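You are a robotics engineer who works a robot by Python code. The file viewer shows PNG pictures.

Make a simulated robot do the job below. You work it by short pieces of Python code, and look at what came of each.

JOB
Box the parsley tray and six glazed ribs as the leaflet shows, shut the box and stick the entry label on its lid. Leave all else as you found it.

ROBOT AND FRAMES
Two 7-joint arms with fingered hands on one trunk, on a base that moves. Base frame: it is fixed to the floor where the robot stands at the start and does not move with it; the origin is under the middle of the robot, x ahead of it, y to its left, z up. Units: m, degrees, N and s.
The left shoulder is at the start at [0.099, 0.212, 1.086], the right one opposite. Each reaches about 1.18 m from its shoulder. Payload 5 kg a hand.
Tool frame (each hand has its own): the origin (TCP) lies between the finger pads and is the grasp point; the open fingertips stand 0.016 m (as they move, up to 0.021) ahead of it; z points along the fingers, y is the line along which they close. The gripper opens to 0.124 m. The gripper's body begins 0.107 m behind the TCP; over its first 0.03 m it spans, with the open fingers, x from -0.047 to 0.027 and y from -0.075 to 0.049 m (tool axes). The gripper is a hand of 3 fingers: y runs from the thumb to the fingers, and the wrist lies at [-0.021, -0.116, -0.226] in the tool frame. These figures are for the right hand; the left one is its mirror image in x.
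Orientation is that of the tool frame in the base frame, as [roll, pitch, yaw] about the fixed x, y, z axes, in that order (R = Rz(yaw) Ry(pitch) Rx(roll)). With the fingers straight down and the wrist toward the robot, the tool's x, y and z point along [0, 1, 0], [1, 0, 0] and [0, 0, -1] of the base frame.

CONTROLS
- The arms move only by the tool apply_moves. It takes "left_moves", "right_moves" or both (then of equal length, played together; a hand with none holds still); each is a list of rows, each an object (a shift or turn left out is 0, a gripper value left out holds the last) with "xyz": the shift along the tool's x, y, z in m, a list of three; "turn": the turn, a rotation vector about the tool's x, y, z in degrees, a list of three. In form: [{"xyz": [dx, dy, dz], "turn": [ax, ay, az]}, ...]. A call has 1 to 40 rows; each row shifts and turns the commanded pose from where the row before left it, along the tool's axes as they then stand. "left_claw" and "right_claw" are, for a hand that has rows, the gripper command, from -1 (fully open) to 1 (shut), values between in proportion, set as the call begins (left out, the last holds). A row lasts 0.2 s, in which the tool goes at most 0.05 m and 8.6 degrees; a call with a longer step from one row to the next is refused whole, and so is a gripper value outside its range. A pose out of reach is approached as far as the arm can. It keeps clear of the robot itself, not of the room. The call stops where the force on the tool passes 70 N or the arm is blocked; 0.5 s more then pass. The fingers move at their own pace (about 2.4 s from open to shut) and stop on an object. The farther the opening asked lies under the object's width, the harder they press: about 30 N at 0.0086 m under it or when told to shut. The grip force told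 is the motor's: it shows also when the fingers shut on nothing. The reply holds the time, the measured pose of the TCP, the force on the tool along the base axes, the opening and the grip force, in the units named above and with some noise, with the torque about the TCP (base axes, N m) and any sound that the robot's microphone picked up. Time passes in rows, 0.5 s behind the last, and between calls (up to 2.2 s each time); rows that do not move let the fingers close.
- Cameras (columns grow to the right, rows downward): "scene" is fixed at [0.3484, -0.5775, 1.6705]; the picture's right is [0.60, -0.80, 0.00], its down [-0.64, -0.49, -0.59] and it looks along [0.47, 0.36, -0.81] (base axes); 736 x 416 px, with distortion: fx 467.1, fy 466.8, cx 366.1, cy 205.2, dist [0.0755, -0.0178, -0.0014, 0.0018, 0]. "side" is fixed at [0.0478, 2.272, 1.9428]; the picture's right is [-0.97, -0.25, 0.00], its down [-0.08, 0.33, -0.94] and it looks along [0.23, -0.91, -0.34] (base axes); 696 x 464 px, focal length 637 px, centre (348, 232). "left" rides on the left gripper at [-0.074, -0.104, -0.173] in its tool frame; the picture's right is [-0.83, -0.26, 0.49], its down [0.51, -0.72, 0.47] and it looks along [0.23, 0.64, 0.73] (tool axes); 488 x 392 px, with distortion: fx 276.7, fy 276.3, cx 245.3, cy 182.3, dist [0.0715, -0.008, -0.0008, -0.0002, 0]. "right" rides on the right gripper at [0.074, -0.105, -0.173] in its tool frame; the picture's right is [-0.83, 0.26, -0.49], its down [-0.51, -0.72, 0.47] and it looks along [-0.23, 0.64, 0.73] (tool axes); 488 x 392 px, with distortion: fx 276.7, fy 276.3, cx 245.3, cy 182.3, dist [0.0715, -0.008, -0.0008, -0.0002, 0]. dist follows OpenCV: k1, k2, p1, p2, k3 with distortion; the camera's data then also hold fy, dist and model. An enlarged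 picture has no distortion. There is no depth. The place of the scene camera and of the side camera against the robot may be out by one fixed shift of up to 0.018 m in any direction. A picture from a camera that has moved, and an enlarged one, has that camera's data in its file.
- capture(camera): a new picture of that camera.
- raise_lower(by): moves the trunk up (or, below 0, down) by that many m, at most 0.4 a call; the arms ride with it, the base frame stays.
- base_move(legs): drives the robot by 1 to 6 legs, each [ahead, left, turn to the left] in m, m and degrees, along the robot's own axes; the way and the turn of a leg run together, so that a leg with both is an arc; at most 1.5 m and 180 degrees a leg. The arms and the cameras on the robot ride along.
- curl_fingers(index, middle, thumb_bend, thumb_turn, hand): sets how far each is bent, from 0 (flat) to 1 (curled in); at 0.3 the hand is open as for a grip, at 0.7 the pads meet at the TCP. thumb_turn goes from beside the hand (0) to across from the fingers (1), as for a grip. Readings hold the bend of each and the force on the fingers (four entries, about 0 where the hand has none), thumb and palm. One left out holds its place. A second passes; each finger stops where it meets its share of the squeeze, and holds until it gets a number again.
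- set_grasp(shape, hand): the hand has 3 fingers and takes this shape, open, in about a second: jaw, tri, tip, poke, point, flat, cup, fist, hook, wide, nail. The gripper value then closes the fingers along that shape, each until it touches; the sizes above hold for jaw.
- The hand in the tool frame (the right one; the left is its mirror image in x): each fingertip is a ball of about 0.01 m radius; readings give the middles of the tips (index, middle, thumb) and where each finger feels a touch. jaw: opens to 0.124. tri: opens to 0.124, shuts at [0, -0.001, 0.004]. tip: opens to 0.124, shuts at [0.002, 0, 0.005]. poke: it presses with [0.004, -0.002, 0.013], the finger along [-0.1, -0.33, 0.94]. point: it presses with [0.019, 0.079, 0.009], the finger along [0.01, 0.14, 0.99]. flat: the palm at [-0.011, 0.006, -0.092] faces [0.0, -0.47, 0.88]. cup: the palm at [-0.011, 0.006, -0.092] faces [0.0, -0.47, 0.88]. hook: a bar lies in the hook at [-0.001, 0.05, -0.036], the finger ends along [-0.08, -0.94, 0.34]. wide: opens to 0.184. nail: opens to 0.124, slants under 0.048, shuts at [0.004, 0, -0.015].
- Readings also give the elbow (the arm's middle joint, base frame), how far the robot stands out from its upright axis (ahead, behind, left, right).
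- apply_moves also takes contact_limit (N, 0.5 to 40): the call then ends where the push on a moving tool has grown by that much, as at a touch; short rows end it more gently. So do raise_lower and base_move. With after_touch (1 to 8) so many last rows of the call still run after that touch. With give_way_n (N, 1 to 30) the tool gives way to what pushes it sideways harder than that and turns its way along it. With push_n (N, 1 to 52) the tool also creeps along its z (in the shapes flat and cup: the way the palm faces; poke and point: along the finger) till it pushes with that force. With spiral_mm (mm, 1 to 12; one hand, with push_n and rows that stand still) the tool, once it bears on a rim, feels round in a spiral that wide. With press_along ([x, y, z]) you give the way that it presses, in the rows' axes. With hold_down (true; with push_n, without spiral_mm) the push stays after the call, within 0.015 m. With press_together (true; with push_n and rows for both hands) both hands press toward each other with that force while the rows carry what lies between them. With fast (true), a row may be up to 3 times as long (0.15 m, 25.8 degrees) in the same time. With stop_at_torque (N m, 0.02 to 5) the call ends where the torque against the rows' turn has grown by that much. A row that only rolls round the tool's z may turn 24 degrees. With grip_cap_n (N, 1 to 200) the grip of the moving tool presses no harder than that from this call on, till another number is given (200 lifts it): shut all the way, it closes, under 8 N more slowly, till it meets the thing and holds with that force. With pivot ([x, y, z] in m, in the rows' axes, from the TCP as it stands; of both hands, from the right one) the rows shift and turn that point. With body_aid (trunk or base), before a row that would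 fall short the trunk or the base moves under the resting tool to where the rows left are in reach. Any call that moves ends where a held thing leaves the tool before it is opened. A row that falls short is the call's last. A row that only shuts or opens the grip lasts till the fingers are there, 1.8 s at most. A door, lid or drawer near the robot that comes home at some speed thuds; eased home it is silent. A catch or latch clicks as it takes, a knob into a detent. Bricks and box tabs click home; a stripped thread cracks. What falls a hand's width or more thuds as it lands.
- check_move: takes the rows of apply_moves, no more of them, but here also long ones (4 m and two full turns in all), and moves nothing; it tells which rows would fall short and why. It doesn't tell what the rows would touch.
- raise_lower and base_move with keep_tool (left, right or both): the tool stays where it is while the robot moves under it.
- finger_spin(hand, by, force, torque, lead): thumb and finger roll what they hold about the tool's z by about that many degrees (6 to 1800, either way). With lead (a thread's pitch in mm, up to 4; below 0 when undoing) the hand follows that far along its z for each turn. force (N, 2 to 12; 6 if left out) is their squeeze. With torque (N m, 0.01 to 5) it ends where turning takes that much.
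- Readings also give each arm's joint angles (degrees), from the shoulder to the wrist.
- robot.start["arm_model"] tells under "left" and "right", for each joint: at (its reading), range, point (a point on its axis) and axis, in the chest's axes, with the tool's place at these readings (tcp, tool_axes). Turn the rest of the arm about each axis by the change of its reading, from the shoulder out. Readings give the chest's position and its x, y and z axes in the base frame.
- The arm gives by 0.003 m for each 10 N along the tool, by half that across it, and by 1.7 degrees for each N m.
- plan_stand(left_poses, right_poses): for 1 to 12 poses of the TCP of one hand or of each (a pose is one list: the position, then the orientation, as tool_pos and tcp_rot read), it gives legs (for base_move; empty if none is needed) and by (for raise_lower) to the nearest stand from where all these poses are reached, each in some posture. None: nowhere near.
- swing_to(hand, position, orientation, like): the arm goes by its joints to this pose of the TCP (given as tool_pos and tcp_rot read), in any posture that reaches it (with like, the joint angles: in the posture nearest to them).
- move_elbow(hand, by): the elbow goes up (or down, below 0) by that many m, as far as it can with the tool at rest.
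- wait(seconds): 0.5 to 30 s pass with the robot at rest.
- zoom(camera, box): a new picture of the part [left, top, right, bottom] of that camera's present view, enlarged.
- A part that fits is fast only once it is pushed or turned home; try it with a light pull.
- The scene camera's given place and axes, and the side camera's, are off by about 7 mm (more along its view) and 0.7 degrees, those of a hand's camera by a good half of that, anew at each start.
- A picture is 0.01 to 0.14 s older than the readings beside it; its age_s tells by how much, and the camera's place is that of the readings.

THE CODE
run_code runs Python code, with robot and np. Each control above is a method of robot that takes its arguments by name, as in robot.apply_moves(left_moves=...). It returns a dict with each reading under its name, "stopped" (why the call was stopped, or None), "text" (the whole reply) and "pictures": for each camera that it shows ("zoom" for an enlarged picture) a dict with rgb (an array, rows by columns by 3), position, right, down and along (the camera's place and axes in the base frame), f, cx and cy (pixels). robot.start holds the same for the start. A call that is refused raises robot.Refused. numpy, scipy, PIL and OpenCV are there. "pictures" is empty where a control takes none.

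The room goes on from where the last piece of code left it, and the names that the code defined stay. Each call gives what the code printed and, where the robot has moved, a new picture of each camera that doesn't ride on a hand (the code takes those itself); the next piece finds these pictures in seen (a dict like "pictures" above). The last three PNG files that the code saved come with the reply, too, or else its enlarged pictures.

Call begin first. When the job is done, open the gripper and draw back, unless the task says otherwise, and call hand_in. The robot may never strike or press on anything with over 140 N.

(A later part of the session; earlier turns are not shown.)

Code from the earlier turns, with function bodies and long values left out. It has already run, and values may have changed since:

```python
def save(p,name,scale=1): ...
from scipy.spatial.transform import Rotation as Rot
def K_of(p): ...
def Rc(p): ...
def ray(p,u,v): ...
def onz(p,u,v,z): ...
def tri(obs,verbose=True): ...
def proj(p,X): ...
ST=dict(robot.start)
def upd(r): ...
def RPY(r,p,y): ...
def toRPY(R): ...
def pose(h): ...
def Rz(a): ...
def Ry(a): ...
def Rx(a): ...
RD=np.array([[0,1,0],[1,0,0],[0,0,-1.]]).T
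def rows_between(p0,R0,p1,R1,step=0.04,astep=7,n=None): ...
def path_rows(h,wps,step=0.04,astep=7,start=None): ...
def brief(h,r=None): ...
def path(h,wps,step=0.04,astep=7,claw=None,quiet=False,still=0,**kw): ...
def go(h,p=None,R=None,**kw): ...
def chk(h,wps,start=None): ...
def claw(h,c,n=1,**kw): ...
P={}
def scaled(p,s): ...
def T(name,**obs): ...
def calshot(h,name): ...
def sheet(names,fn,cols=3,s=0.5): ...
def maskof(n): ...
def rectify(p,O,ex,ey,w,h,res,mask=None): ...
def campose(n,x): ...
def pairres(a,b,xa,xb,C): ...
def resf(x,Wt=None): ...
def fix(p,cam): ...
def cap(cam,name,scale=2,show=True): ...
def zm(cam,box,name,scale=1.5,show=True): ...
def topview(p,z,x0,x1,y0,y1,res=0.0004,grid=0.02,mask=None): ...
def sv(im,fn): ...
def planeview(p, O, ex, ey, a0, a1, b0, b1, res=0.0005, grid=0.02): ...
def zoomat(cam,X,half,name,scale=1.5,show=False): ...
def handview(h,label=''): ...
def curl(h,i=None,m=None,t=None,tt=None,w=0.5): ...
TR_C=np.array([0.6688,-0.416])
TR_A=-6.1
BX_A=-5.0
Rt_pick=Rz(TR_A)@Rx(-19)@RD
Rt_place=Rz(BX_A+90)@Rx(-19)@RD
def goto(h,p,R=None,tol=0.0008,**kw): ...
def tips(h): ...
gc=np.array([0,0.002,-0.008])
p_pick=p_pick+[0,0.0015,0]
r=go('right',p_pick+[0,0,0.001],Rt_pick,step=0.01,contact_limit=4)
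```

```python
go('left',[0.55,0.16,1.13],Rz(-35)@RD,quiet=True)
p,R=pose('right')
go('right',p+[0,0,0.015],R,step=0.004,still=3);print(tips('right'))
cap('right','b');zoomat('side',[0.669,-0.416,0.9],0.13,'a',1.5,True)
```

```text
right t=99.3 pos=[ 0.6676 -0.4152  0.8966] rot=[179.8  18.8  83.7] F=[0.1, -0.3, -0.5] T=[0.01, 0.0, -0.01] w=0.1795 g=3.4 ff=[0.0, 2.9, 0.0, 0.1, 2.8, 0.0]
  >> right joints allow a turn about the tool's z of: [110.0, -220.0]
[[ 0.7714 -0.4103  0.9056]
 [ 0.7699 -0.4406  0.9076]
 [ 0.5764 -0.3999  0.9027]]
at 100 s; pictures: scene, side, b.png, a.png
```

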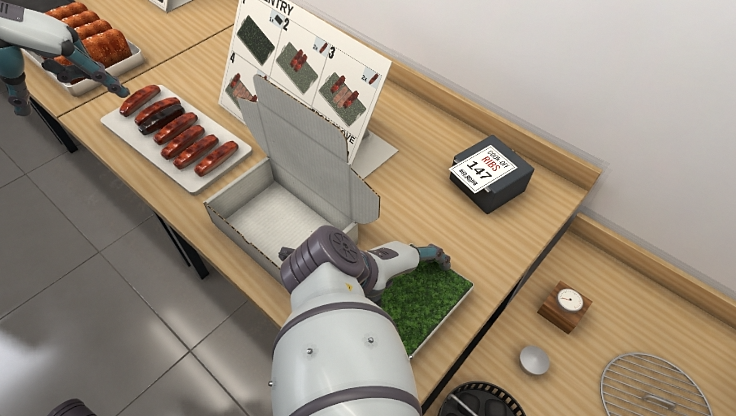

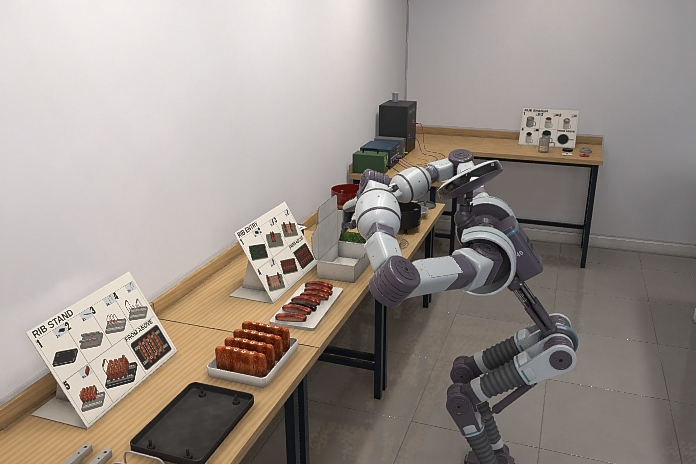

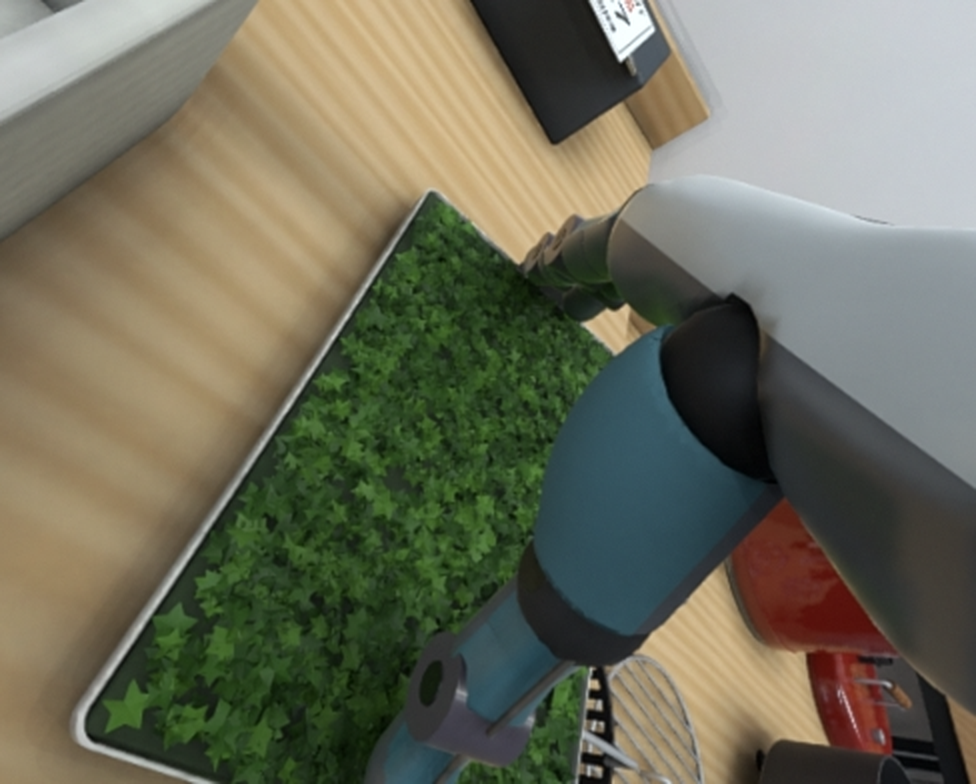

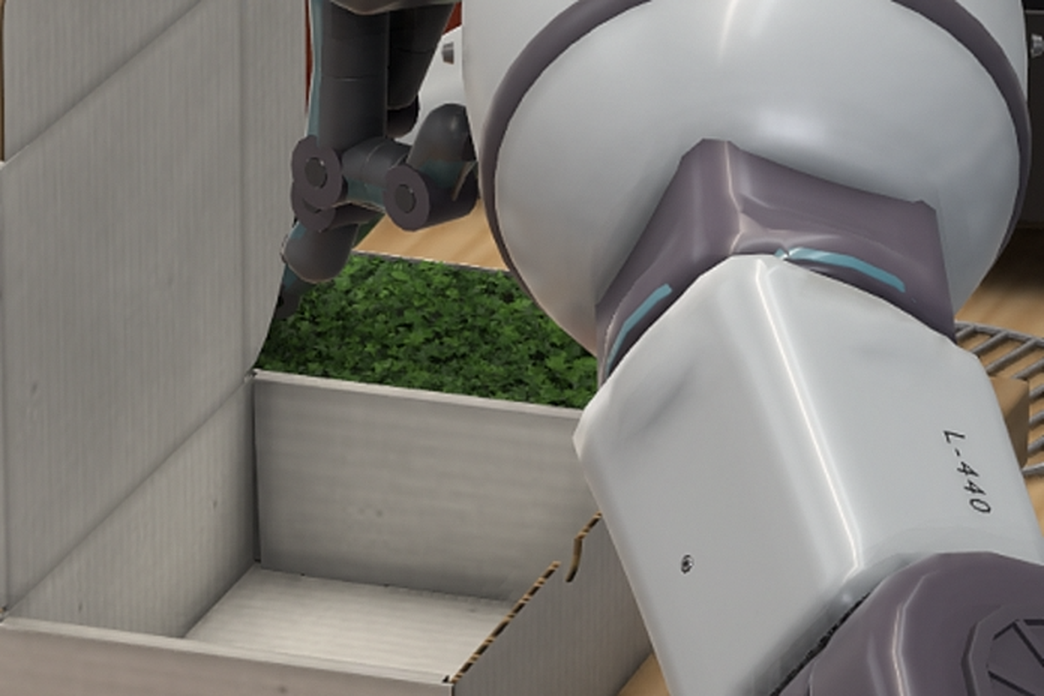

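```python
p,R=pose('right')
go('right',p+[0,0,-0.0135],R,step=0.004,contact_limit=4)
curl('right',0.17,0.20,0.17,1.0);print(tips('right'))
p,R=pose('right');go('right',p+[0,0,0.035],R,step=0.01)
go('left',[0.50,0.45,1.2],RD,quiet=True)
cap('right','b');zoomat('side',[0.669,-0.416,0.9],0.13,'a',1.5,True)
sv(topview(P['b'],0.873,0.53,0.81,-0.52,-0.31),'c.png')
```

```text
right t=103.2 pos=[ 0.6678 -0.4169  0.8827] rot=[179.9  18.8  83.7] F=[0.1, -0.6, 0.6] T=[0.01, 0.15, -0.02] w=0.1801 g=3.7 ff=[0.2, 3.2, 0.0, 0.0, 3.7, 0.0]
  >> right joints allow a turn about the tool's z of: [110.0, -220.0]
{'index': 0.17, 'middle': 0.2, 'thumb_bend': 0.17, 'thumb_turn': 1.0} bend [0.17, 0.21, 0.1, 0.98] tips [[0.0116, 0.0922, -0.0066], [-0.016, 0.0897, 0.002], [0.0052, -0.083, -0.0012]] ff [0.0, 0.0, 0.1, 0.1, 4.4, 0.0] F [-1.4, -0.4, 3.2] None
[[ 0.761  -0.4118  0.8871]
 [ 0.7553 -0.4403  0.8879]
 [ 0.586  -0.4003  0.8852]]
right t=106.5 pos=[ 0.667  -0.4148  0.9165] rot=[179.8  18.8  83.6] F=[-0.9, 0.4, 0.2] T=[0.01, 0.02, 0.0] w=0.1564 g=0.0 ff=[0.0, 0.1, 0.0, 0.0, 0.0, 0.0]
  >> right joints allow a turn about the tool's z of: [110.0, -220.0]
at 109 s; pictures: scene, side, b.png, a.png, c.png
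```

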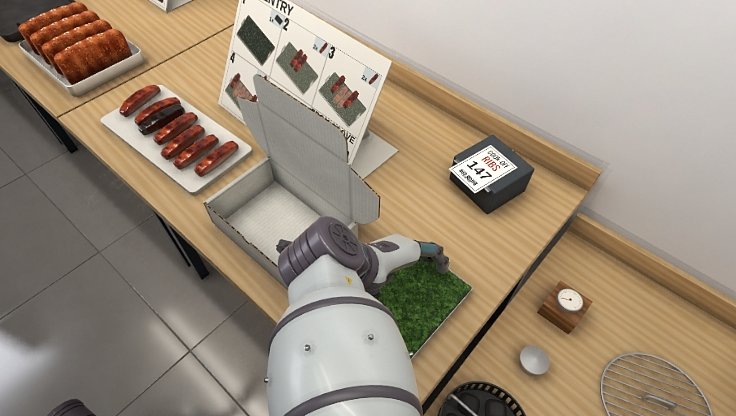

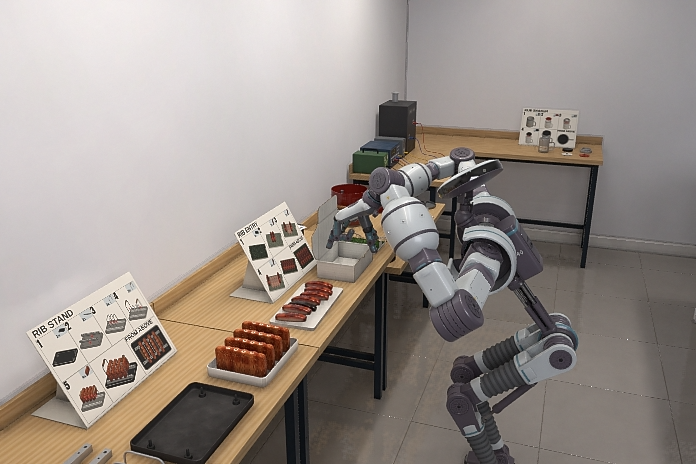

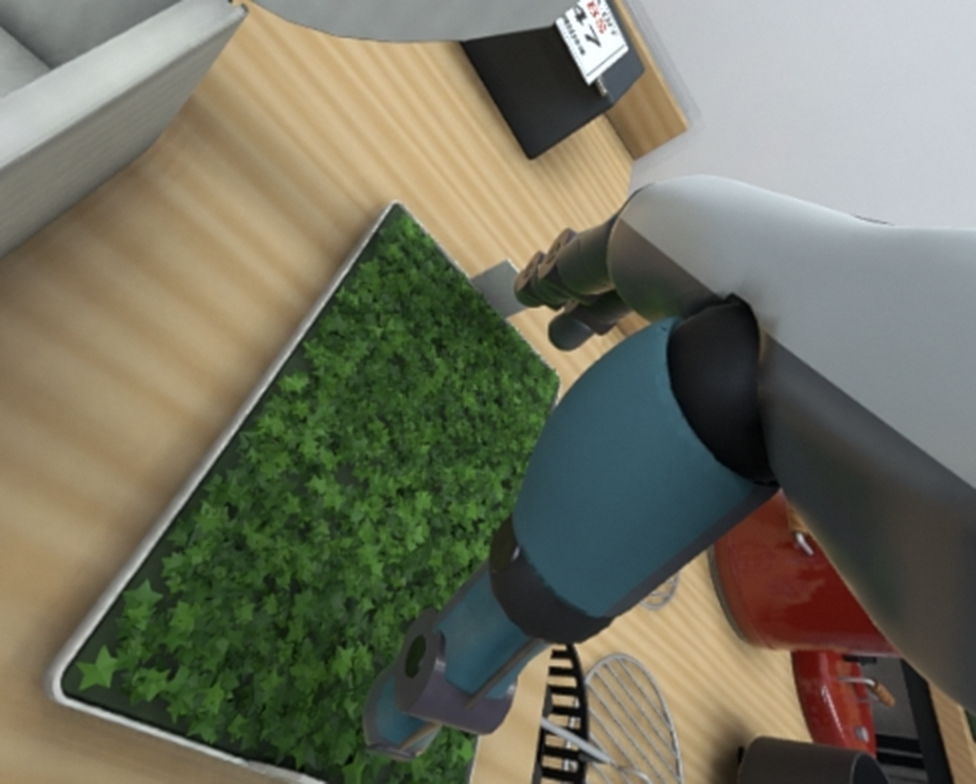

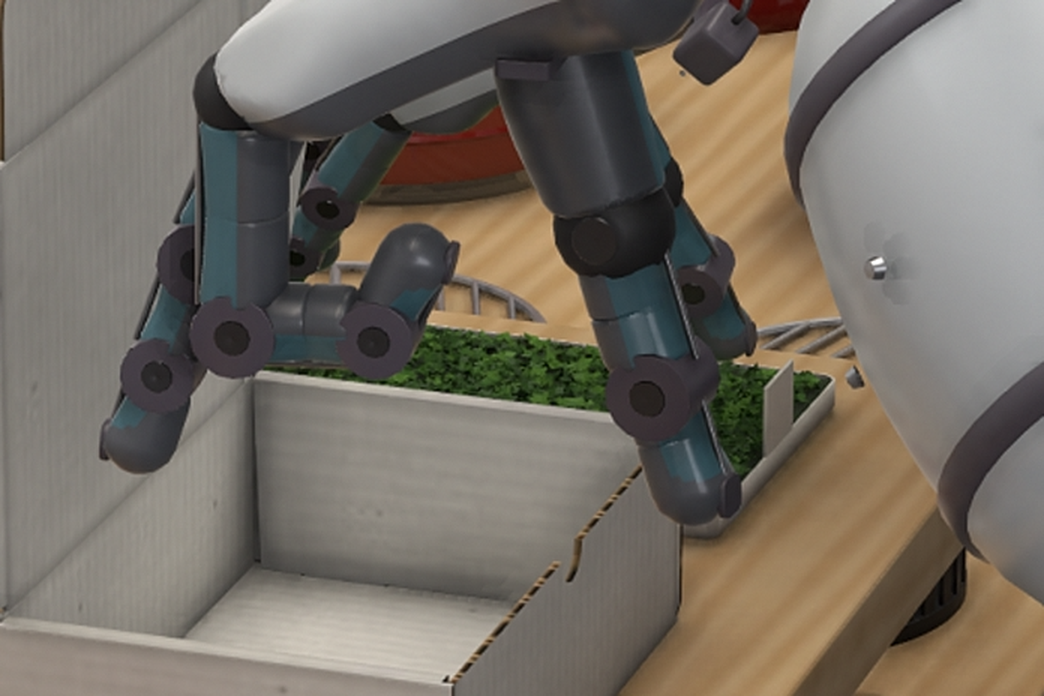

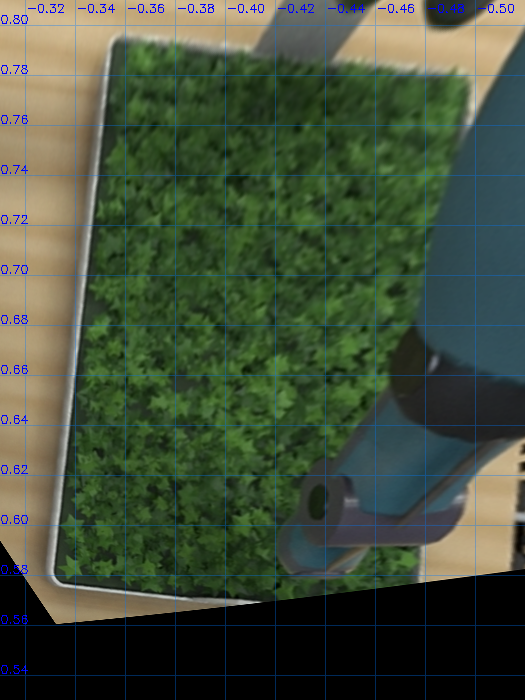

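```python
curl('right',0.11,0.14,0.25,1.0,w=1)
TR_C=np.array([0.678,-0.4145]);TR_A=-6.4
d=np.array([-0.0045,0.197,-0.011]);d/=np.linalg.norm(d)
Ral=Rot.align_vectors([[0,1,0]],[d])[0].as_matrix()   # tool -> aligned tool
Rt_pick=Rz(TR_A)@Rx(-19)@RD@Ral
gc=np.array([0.001,0.0125,-0.0095])
p_pick=np.r_[TR_C,0.894]-Rt_pick@gc
goto('right',p_pick+[0,0,0.03],Rt_pick);print(tips('right'))
def trayrel(X): return (np.array(X)-np.r_[TR_C,0])@Rz(TR_A)
print(trayrel(tips('right')))
r=go('right',p_pick,Rt_pick,step=0.01,contact_limit=3);print(trayrel(tips('right')))
```

```text
{'index': 0.11, 'middle': 0.14, 'thumb_bend': 0.25, 'thumb_turn': 1.0} bend [0.11, 0.14, 0.25, 0.98] tips [[0.013, 0.1026, -0.0141], [-0.0157, 0.1069, -0.0047], [0.0, -0.0766, -0.0002]] ff [0.0, 0.0, 0.1, 0.0, 0.1, 0.1] F [-0.3, 0.0, 0.0] None
right t=115.0 pos=[ 0.666  -0.4159  0.9162] rot=[-176.3   18.9   84.9] F=[-0.3, -0.1, -0.2] T=[0.0, 0.02, -0.01] w=0.1663 g=0.1 ff=[0.0, 0.0, 0.0, 0.1, 0.0, 0.1]
  >> right joints allow a turn about the tool's z of: [120.0, -220.0]
[[ 0.7702 -0.4104  0.919 ]
 [ 0.7712 -0.4409  0.9192]
 [ 0.59   -0.4074  0.9211]]
[[ 0.0912  0.0143  0.919 ]
 [ 0.0955 -0.0159  0.9192]
 [-0.0882 -0.0028  0.9211]]
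right t=116.9 pos=[ 0.6624 -0.4176  0.887 ] rot=[-176.2   19.    85.4] F=[0.3, -0.1, 0.3] T=[0.04, 0.0, 0.0] w=0.1663 g=0.1 ff=[0.0, 0.1, 0.1, 0.0, 0.0, 0.1]
  >> right joints allow a turn about the tool's z of: [120.0, -220.0]
[[ 0.0876  0.0131  0.8896]
 [ 0.0923 -0.0171  0.8898]
 [-0.0916 -0.0055  0.892 ]]
at 117 s; pictures: scene, side
```

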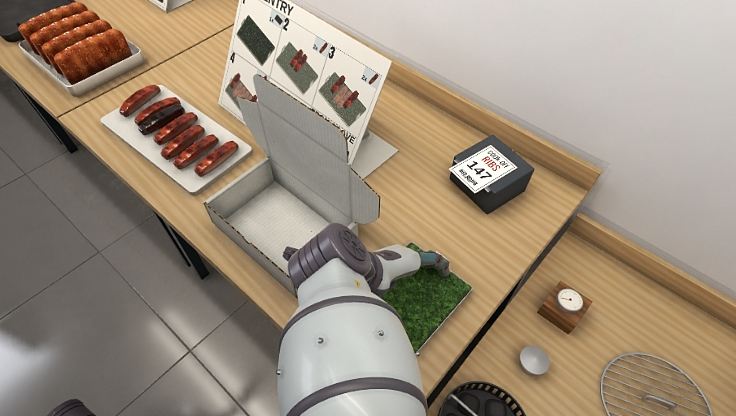

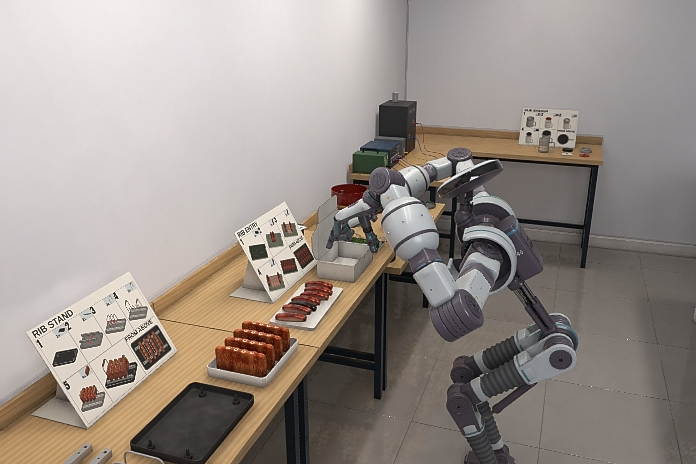

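```python
def shift(h,d,step=0.01,**kw):
    p,R=pose(h);return go(h,p+np.array(d,float),R,step=step,**kw)
shift('right',[0.001,0.0015,0]);print(trayrel(tips('right')))
for v in [(0.095,0.13,0.15),(0.075,0.115,0.05),(0.055,0.095,0.0)]:
    curl('right',*v,1.0);print(trayrel(tips('right')))
zm('right',[200,80,360,210],'b',2)
```

```text
right t=119.4 pos=[ 0.6632 -0.4175  0.8879] rot=[-176.2   18.8   85.5] F=[-0.4, 0.6, 0.5] T=[0.01, 0.01, -0.01] w=0.1663 g=0.0 ff=[0.0, 0.0, 0.0, 0.0, 0.0, 0.0]
  >> right joints allow a turn about the tool's z of: [120.0, -220.0]
[[ 0.0884  0.0134  0.8906]
 [ 0.0931 -0.0167  0.8907]
 [-0.0908 -0.0055  0.8929]]
{'index': 0.095, 'middle': 0.13, 'thumb_bend': 0.15, 'thumb_turn': 1.0} bend [0.06, 0.13, 0.24, 0.96] tips [[0.0141, 0.1102, -0.0203], [-0.0167, 0.107, -0.0047], [0.0051, -0.0849, -0.0017]] ff [5.7, 0.0, 0.0, 0.0, 5.7, 0.0] F [-0.5, -0.4, 1.5] None
[[ 0.0959  0.0168  0.8953]
 [ 0.0928 -0.0174  0.8908]
 [-0.0996 -0.0003  0.8939]]
{'index': 0.075, 'middle': 0.115, 'thumb_bend': 0.05, 'thumb_turn': 1.0} bend [0.07, 0.12, 0.1, 0.96] tips [[0.0154, 0.1092, -0.0189], [-0.0154, 0.1097, -0.0051], [0.0047, -0.0867, -0.0053]] ff [7.0, 5.7, 0.1, 0.0, 12.8, 0.0] F [0.5, 0.9, 0.7] None
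[[ 0.0956  0.0172  0.8913]
 [ 0.0962 -0.0164  0.8883]
 [-0.1004  0.0009  0.8936]]
{'index': 0.055, 'middle': 0.095, 'thumb_bend': 0.0, 'thumb_turn': 1.0} bend [0.05, 0.1, 0.13, 0.91] tips [[0.0146, 0.1117, -0.0226], [-0.0168, 0.1129, -0.0069], [0.0101, -0.0824, -0.0017]] ff [4.8, 7.6, 0.0, 0.0, 13.4, 0.0] F [1.2, 0.8, 3.5] None
[[ 0.0984  0.0185  0.8951]
 [ 0.0996 -0.0162  0.8903]
 [-0.0964  0.0054  0.8906]]
at 125 s; pictures: scene, side, b.png
```

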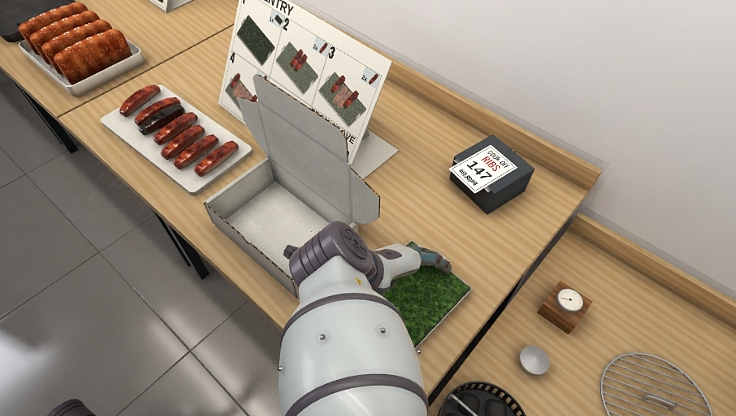

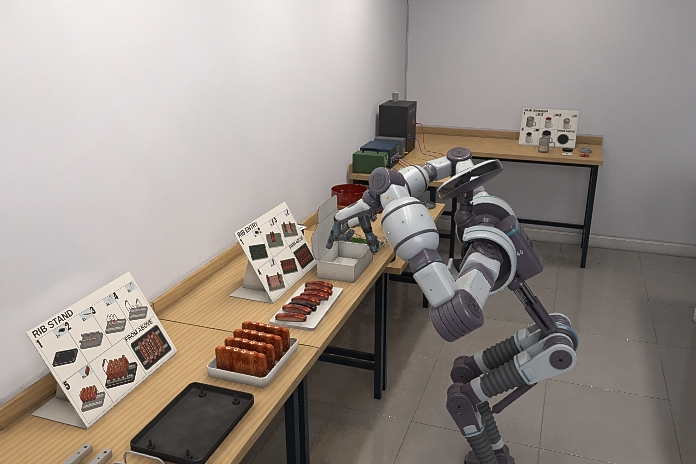

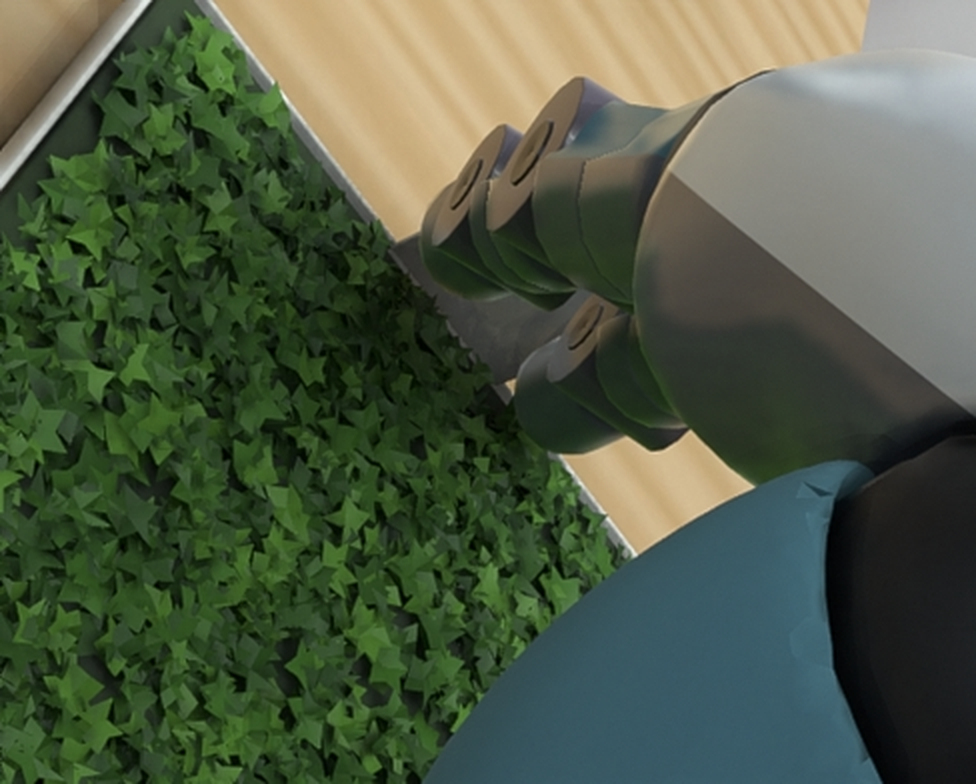

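```python
shift('right',[0,0,0.015],step=0.004,still=3);print(trayrel(tips('right')))
cap('right','b');zoomat('scene',[0.669,-0.416,0.9],0.15,'a',1.5,True);zoomat('side',[0.669,-0.416,0.9],0.13,'c',1.5,True)
```

```text
right t=129.2 pos=[ 0.6647 -0.4176  0.9015] rot=[-176.2   18.8   85.4] F=[-0.1, 0.5, 0.0] T=[0.04, 0.03, 0.0] w=0.1812 g=14.1 ff=[2.3, 11.5, 0.1, 0.1, 14.1, 0.0]
  >> right joints allow a turn about the tool's z of: [120.0, -220.0]
[[ 0.1006  0.0185  0.9118]
 [ 0.0998 -0.0166  0.9067]
 [-0.0946  0.0263  0.8988]]
at 130 s; pictures: scene, side, b.png, a.png, c.png
```

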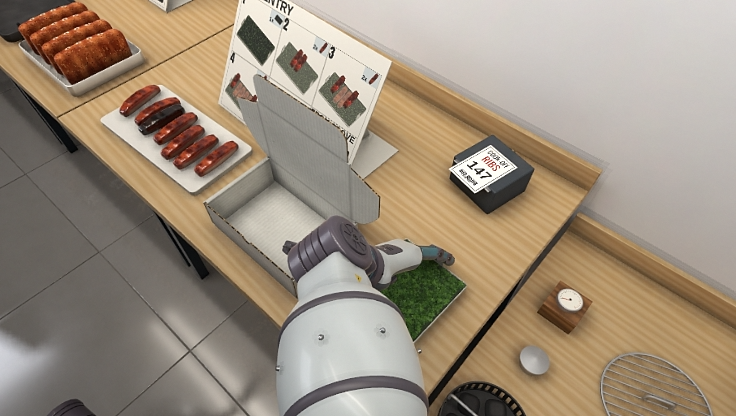

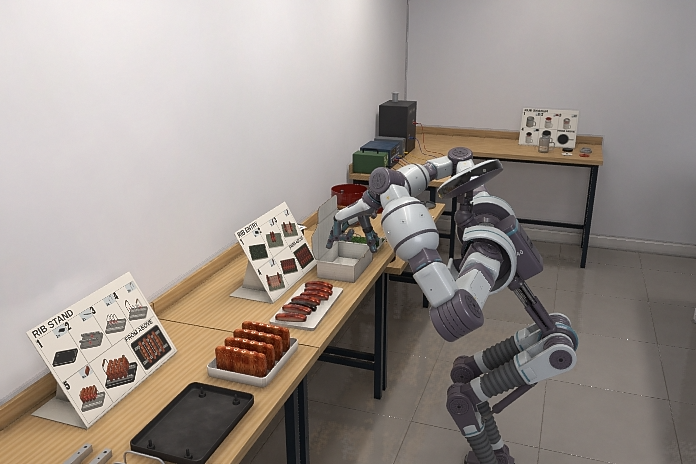

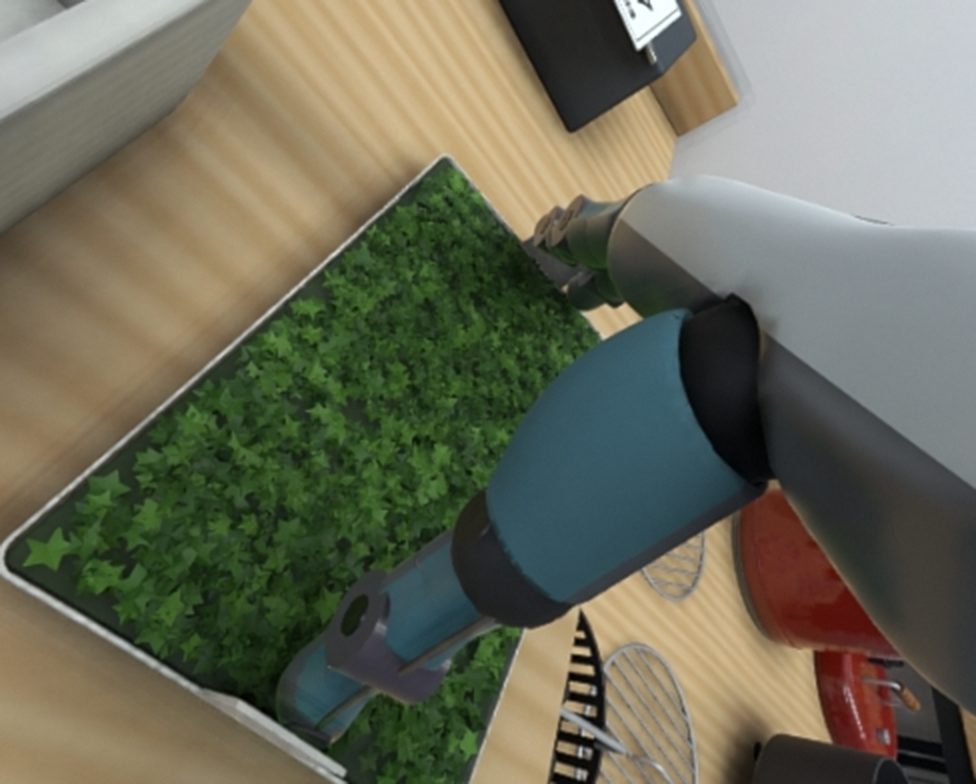

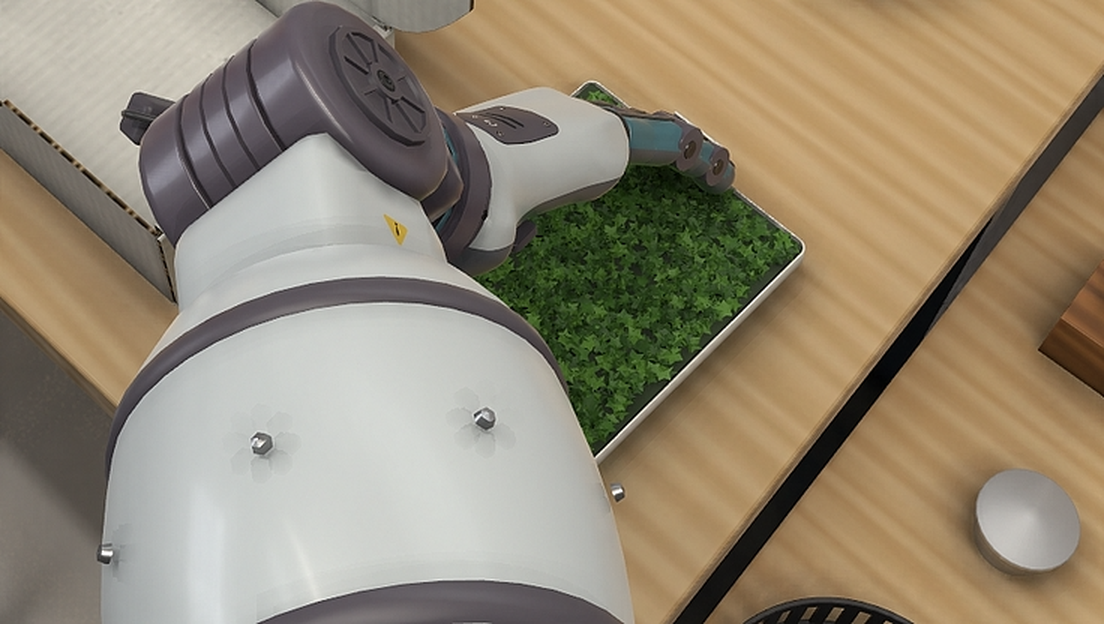

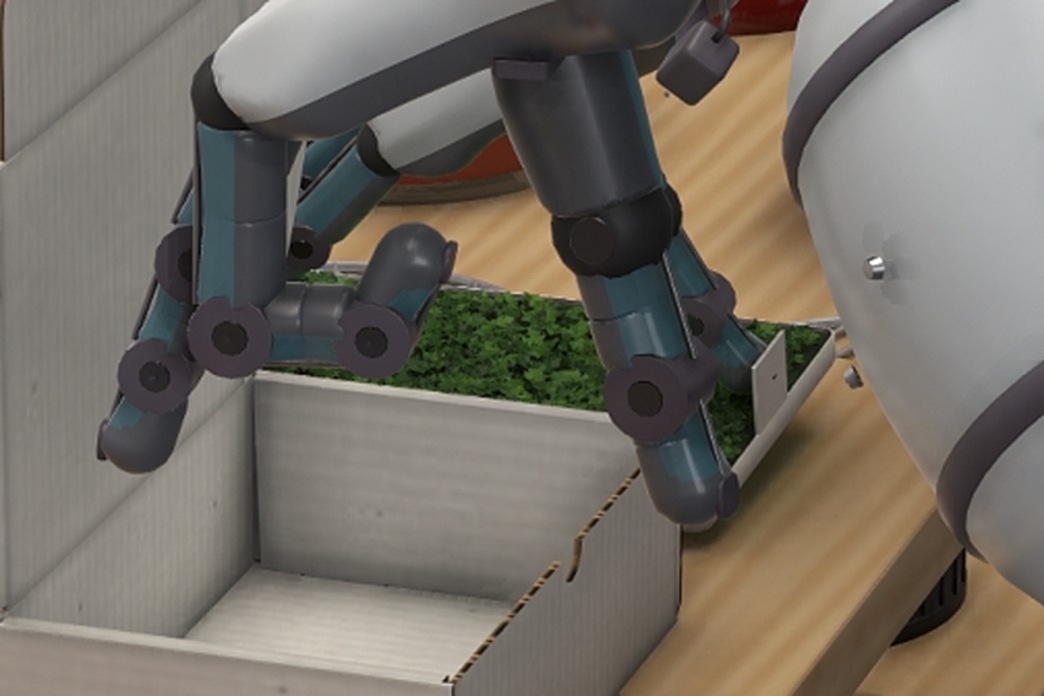

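```python
shift('right',[0,0,0.012],step=0.004,still=3);print(ST['right_fingertips'],ST['right_bend'])
for i in range(3):
    upd(robot.wait(seconds=3));print(ST['right_fingertips'],ST['right_finger forces'],ST['right_force'])
cap('right','b');zoomat('scene',[0.669,-0.416,0.9],0.15,'a',1.5,True);zoomat('side',[0.669,-0.416,0.9],0.13,'c',1.5,True)
```

```text
right t=134.1 pos=[ 0.6644 -0.4181  0.9122] rot=[-176.3   18.9   85.4] F=[-0.1, -0.8, 0.3] T=[0.02, -0.01, 0.0] w=0.1955 g=0.0 ff=[0.0, 0.1, 0.0, 0.1, 0.0, 0.1]
  >> right joints allow a turn about the tool's z of: [120.0, -220.0]
[[0.015, 0.1115, -0.0225], [-0.0151, 0.1141, -0.0091], [0.0113, -0.0983, -0.0103]] [0.05, 0.09, 0.06, 0.93]
[[0.015, 0.1115, -0.0225], [-0.0151, 0.1141, -0.0091], [0.0113, -0.0983, -0.0103]] [0.1, 0.0, 0.0, 0.0, 0.0, 0.0] [-0.5, 0.8, 0.9]
[[0.015, 0.1115, -0.0225], [-0.0151, 0.1141, -0.0091], [0.0113, -0.0983, -0.0103]] [0.0, 0.1, 0.0, 0.0, 0.0, 0.1] [0.9, -0.3, 0.3]
[[0.015, 0.1115, -0.0225], [-0.0151, 0.1141, -0.0091], [0.0113, -0.0983, -0.0103]] [0.0, 0.0, 0.1, 0.0, 0.0, 0.0] [0.1, -0.3, 0.2]
at 145 s; pictures: scene, side, b.png, a.png, c.png
```

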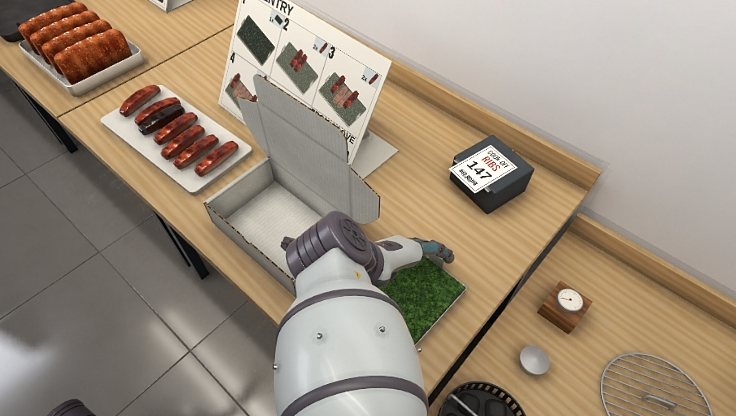

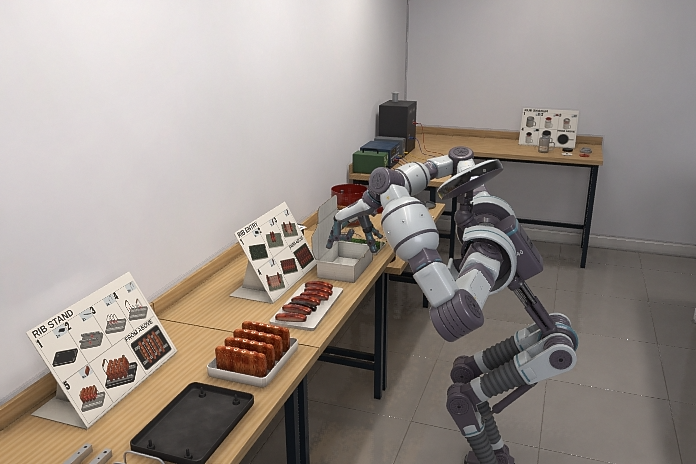

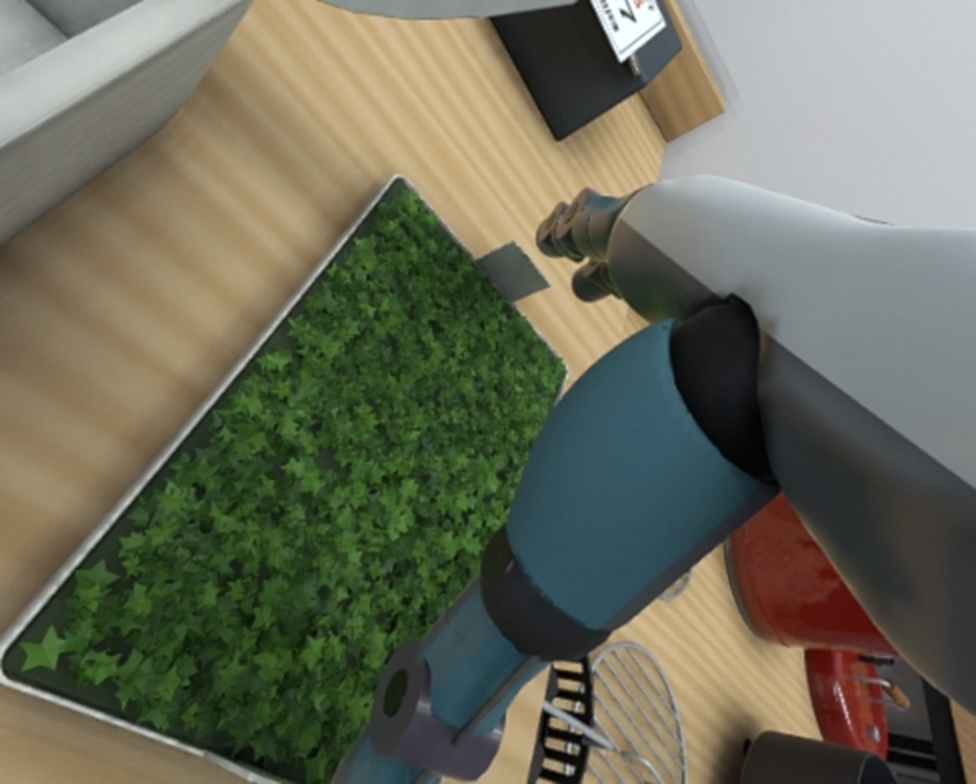

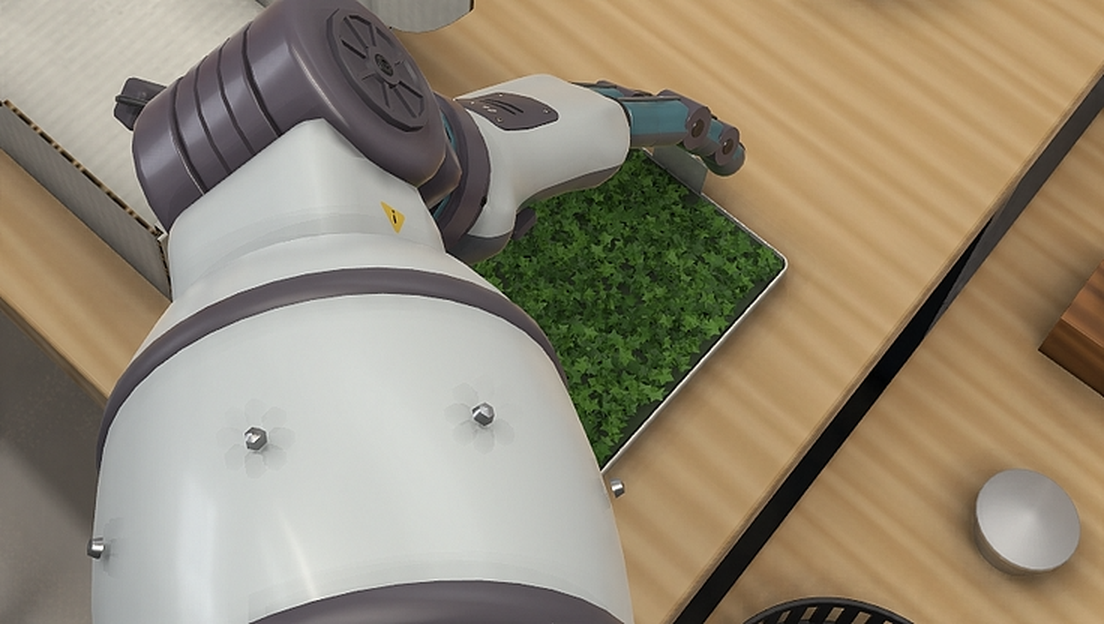

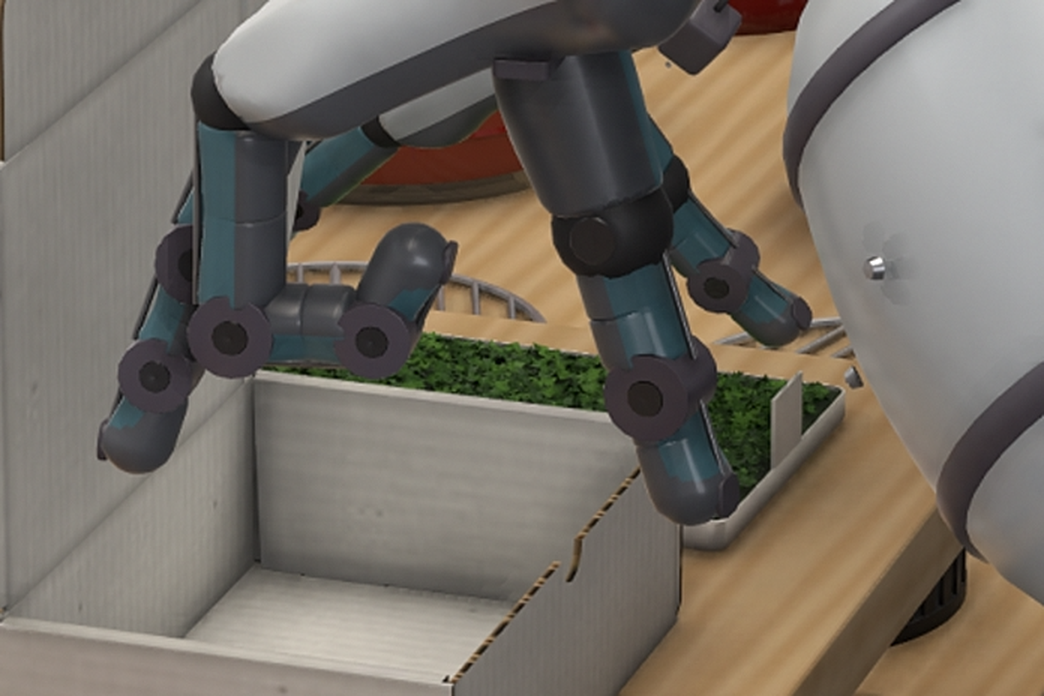

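```python
shift('right',[0,0,0.06],step=0.03)
upd(robot.set_grasp(shape='jaw',hand='right'))
go('right',[0.52,-0.52,1.03],Ry(8)@RD,quiet=True);upd(robot.wait(seconds=0.5))
cap('right','b')
sv(topview(P['b'],0.873,0.53,0.81,-0.52,-0.29),'c.png')
zm('right',[30,130,130,210],'a',1.5)
```

```text
right t=147.6 pos=[ 0.6646 -0.4162  0.9735] rot=[-176.3   18.9   85.5] F=[0.2, -0.7, 0.8] T=[-0.02, -0.01, -0.02] w=0.1955 g=0.0 ff=[0.0, 0.0, 0.0, 0.0, 0.0, 0.1]
  >> right joints allow a turn about the tool's z of: [120.0, -210.0]
at 152 s; pictures: scene, side, b.png, c.png, a.png
```

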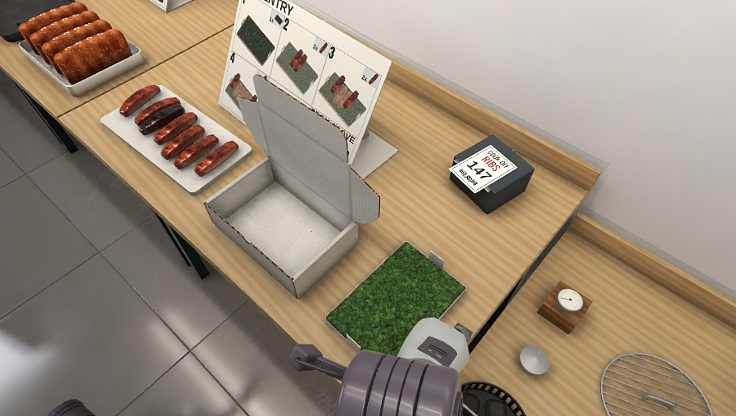

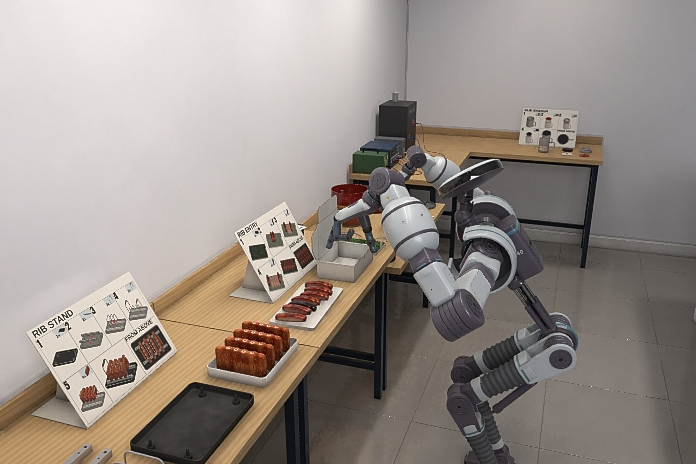

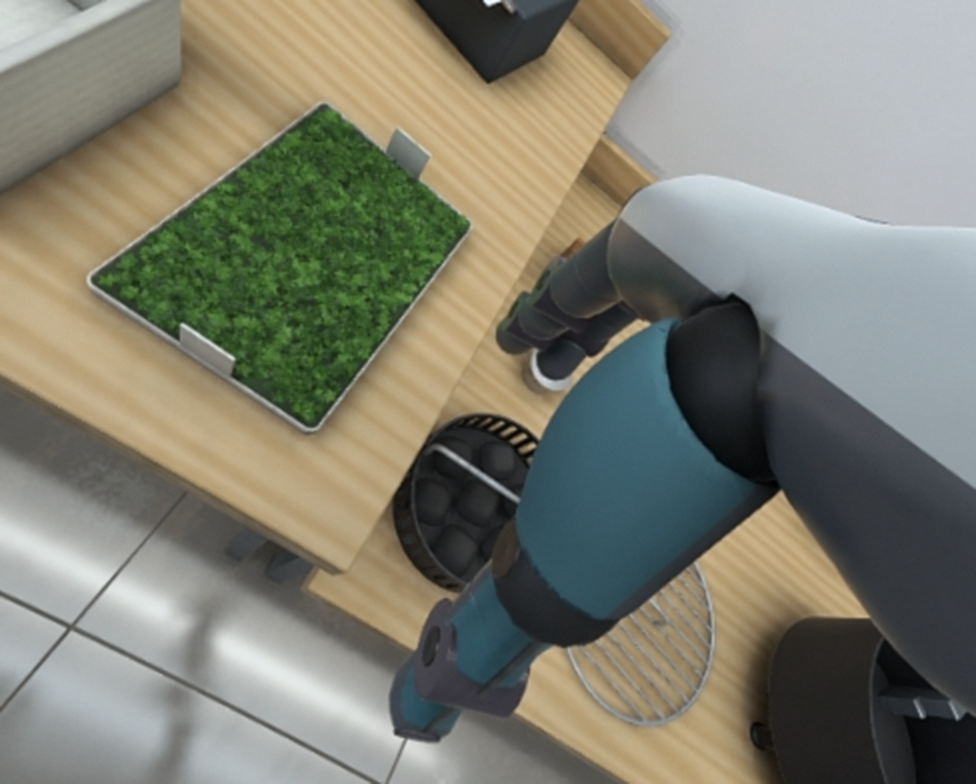

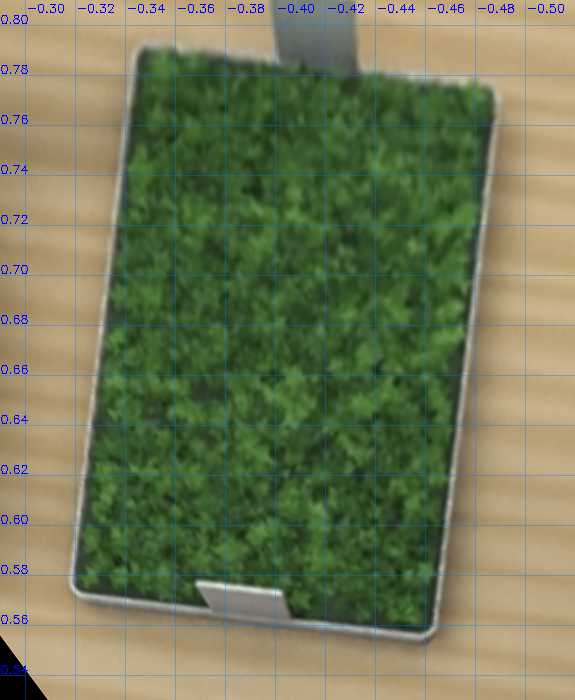

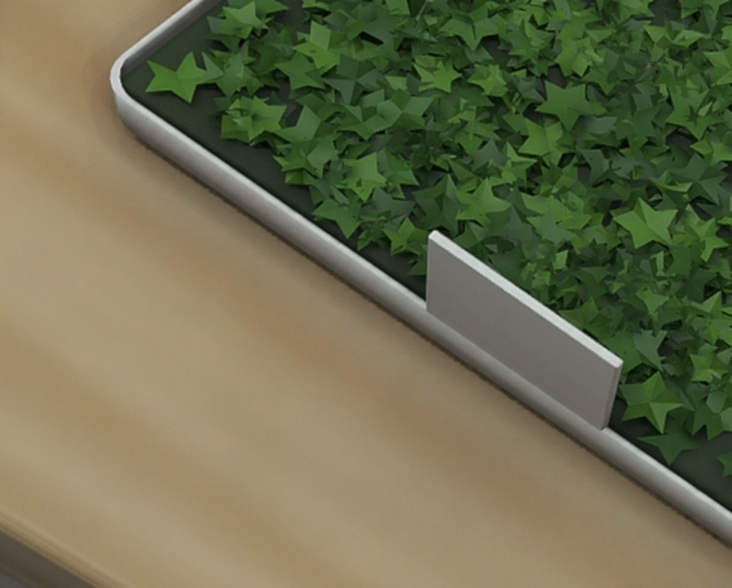

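```python
TR_C=np.array([0.6733,-0.4037]);TR_A=-6.8
tabN=np.r_[TR_C,0.892]+Rz(TR_A)@[-0.110,0,0]
Rg=Rz(TR_A)@Rx(-8)@RD
pg=tabN-Rg@np.array([-0.003,0,0.004])
go('right',pg+[0,0,0.06],Rg,claw=0.4,still=4,quiet=True)
goto('right',pg+[0,0,0.025],Rg);print(trayrel(tips('right')))
goto('right',pg,Rg,step=0.01,contact_limit=4);print(trayrel(tips('right')))
cap('right','b')
```

```text
right t=157.6 pos=[ 0.5635 -0.3877  0.9188] rot=[-180.     7.9   83.2] F=[-0.9, 0.0, 0.0] T=[0.01, 0.04, -0.04] w=0.0364 g=0.1 ff=[0.0, 0.1, 0.0, 0.0, 0.1, 0.1]
  >> right joints allow a turn about the tool's z of: [110.0, -230.0]
[[-0.0837  0.0106  0.9126]
 [-0.0843 -0.0134  0.9155]
 [-0.1395  0.0023  0.9155]]
right t=159.9 pos=[ 0.5635 -0.3863  0.8947] rot=[179.7   8.2  83.1] F=[-0.1, 0.3, -0.1] T=[-0.03, -0.02, 0.05] w=0.0364 g=0.1 ff=[0.0, 0.0, 0.1, 0.0, 0.0, 0.0]
  >> right joints allow a turn about the tool's z of: [110.0, -230.0]
[[-0.0838  0.0119  0.8886]
 [-0.0845 -0.0121  0.8916]
 [-0.1397  0.0037  0.8913]]
at 160 s; pictures: scene, side, b.png
```

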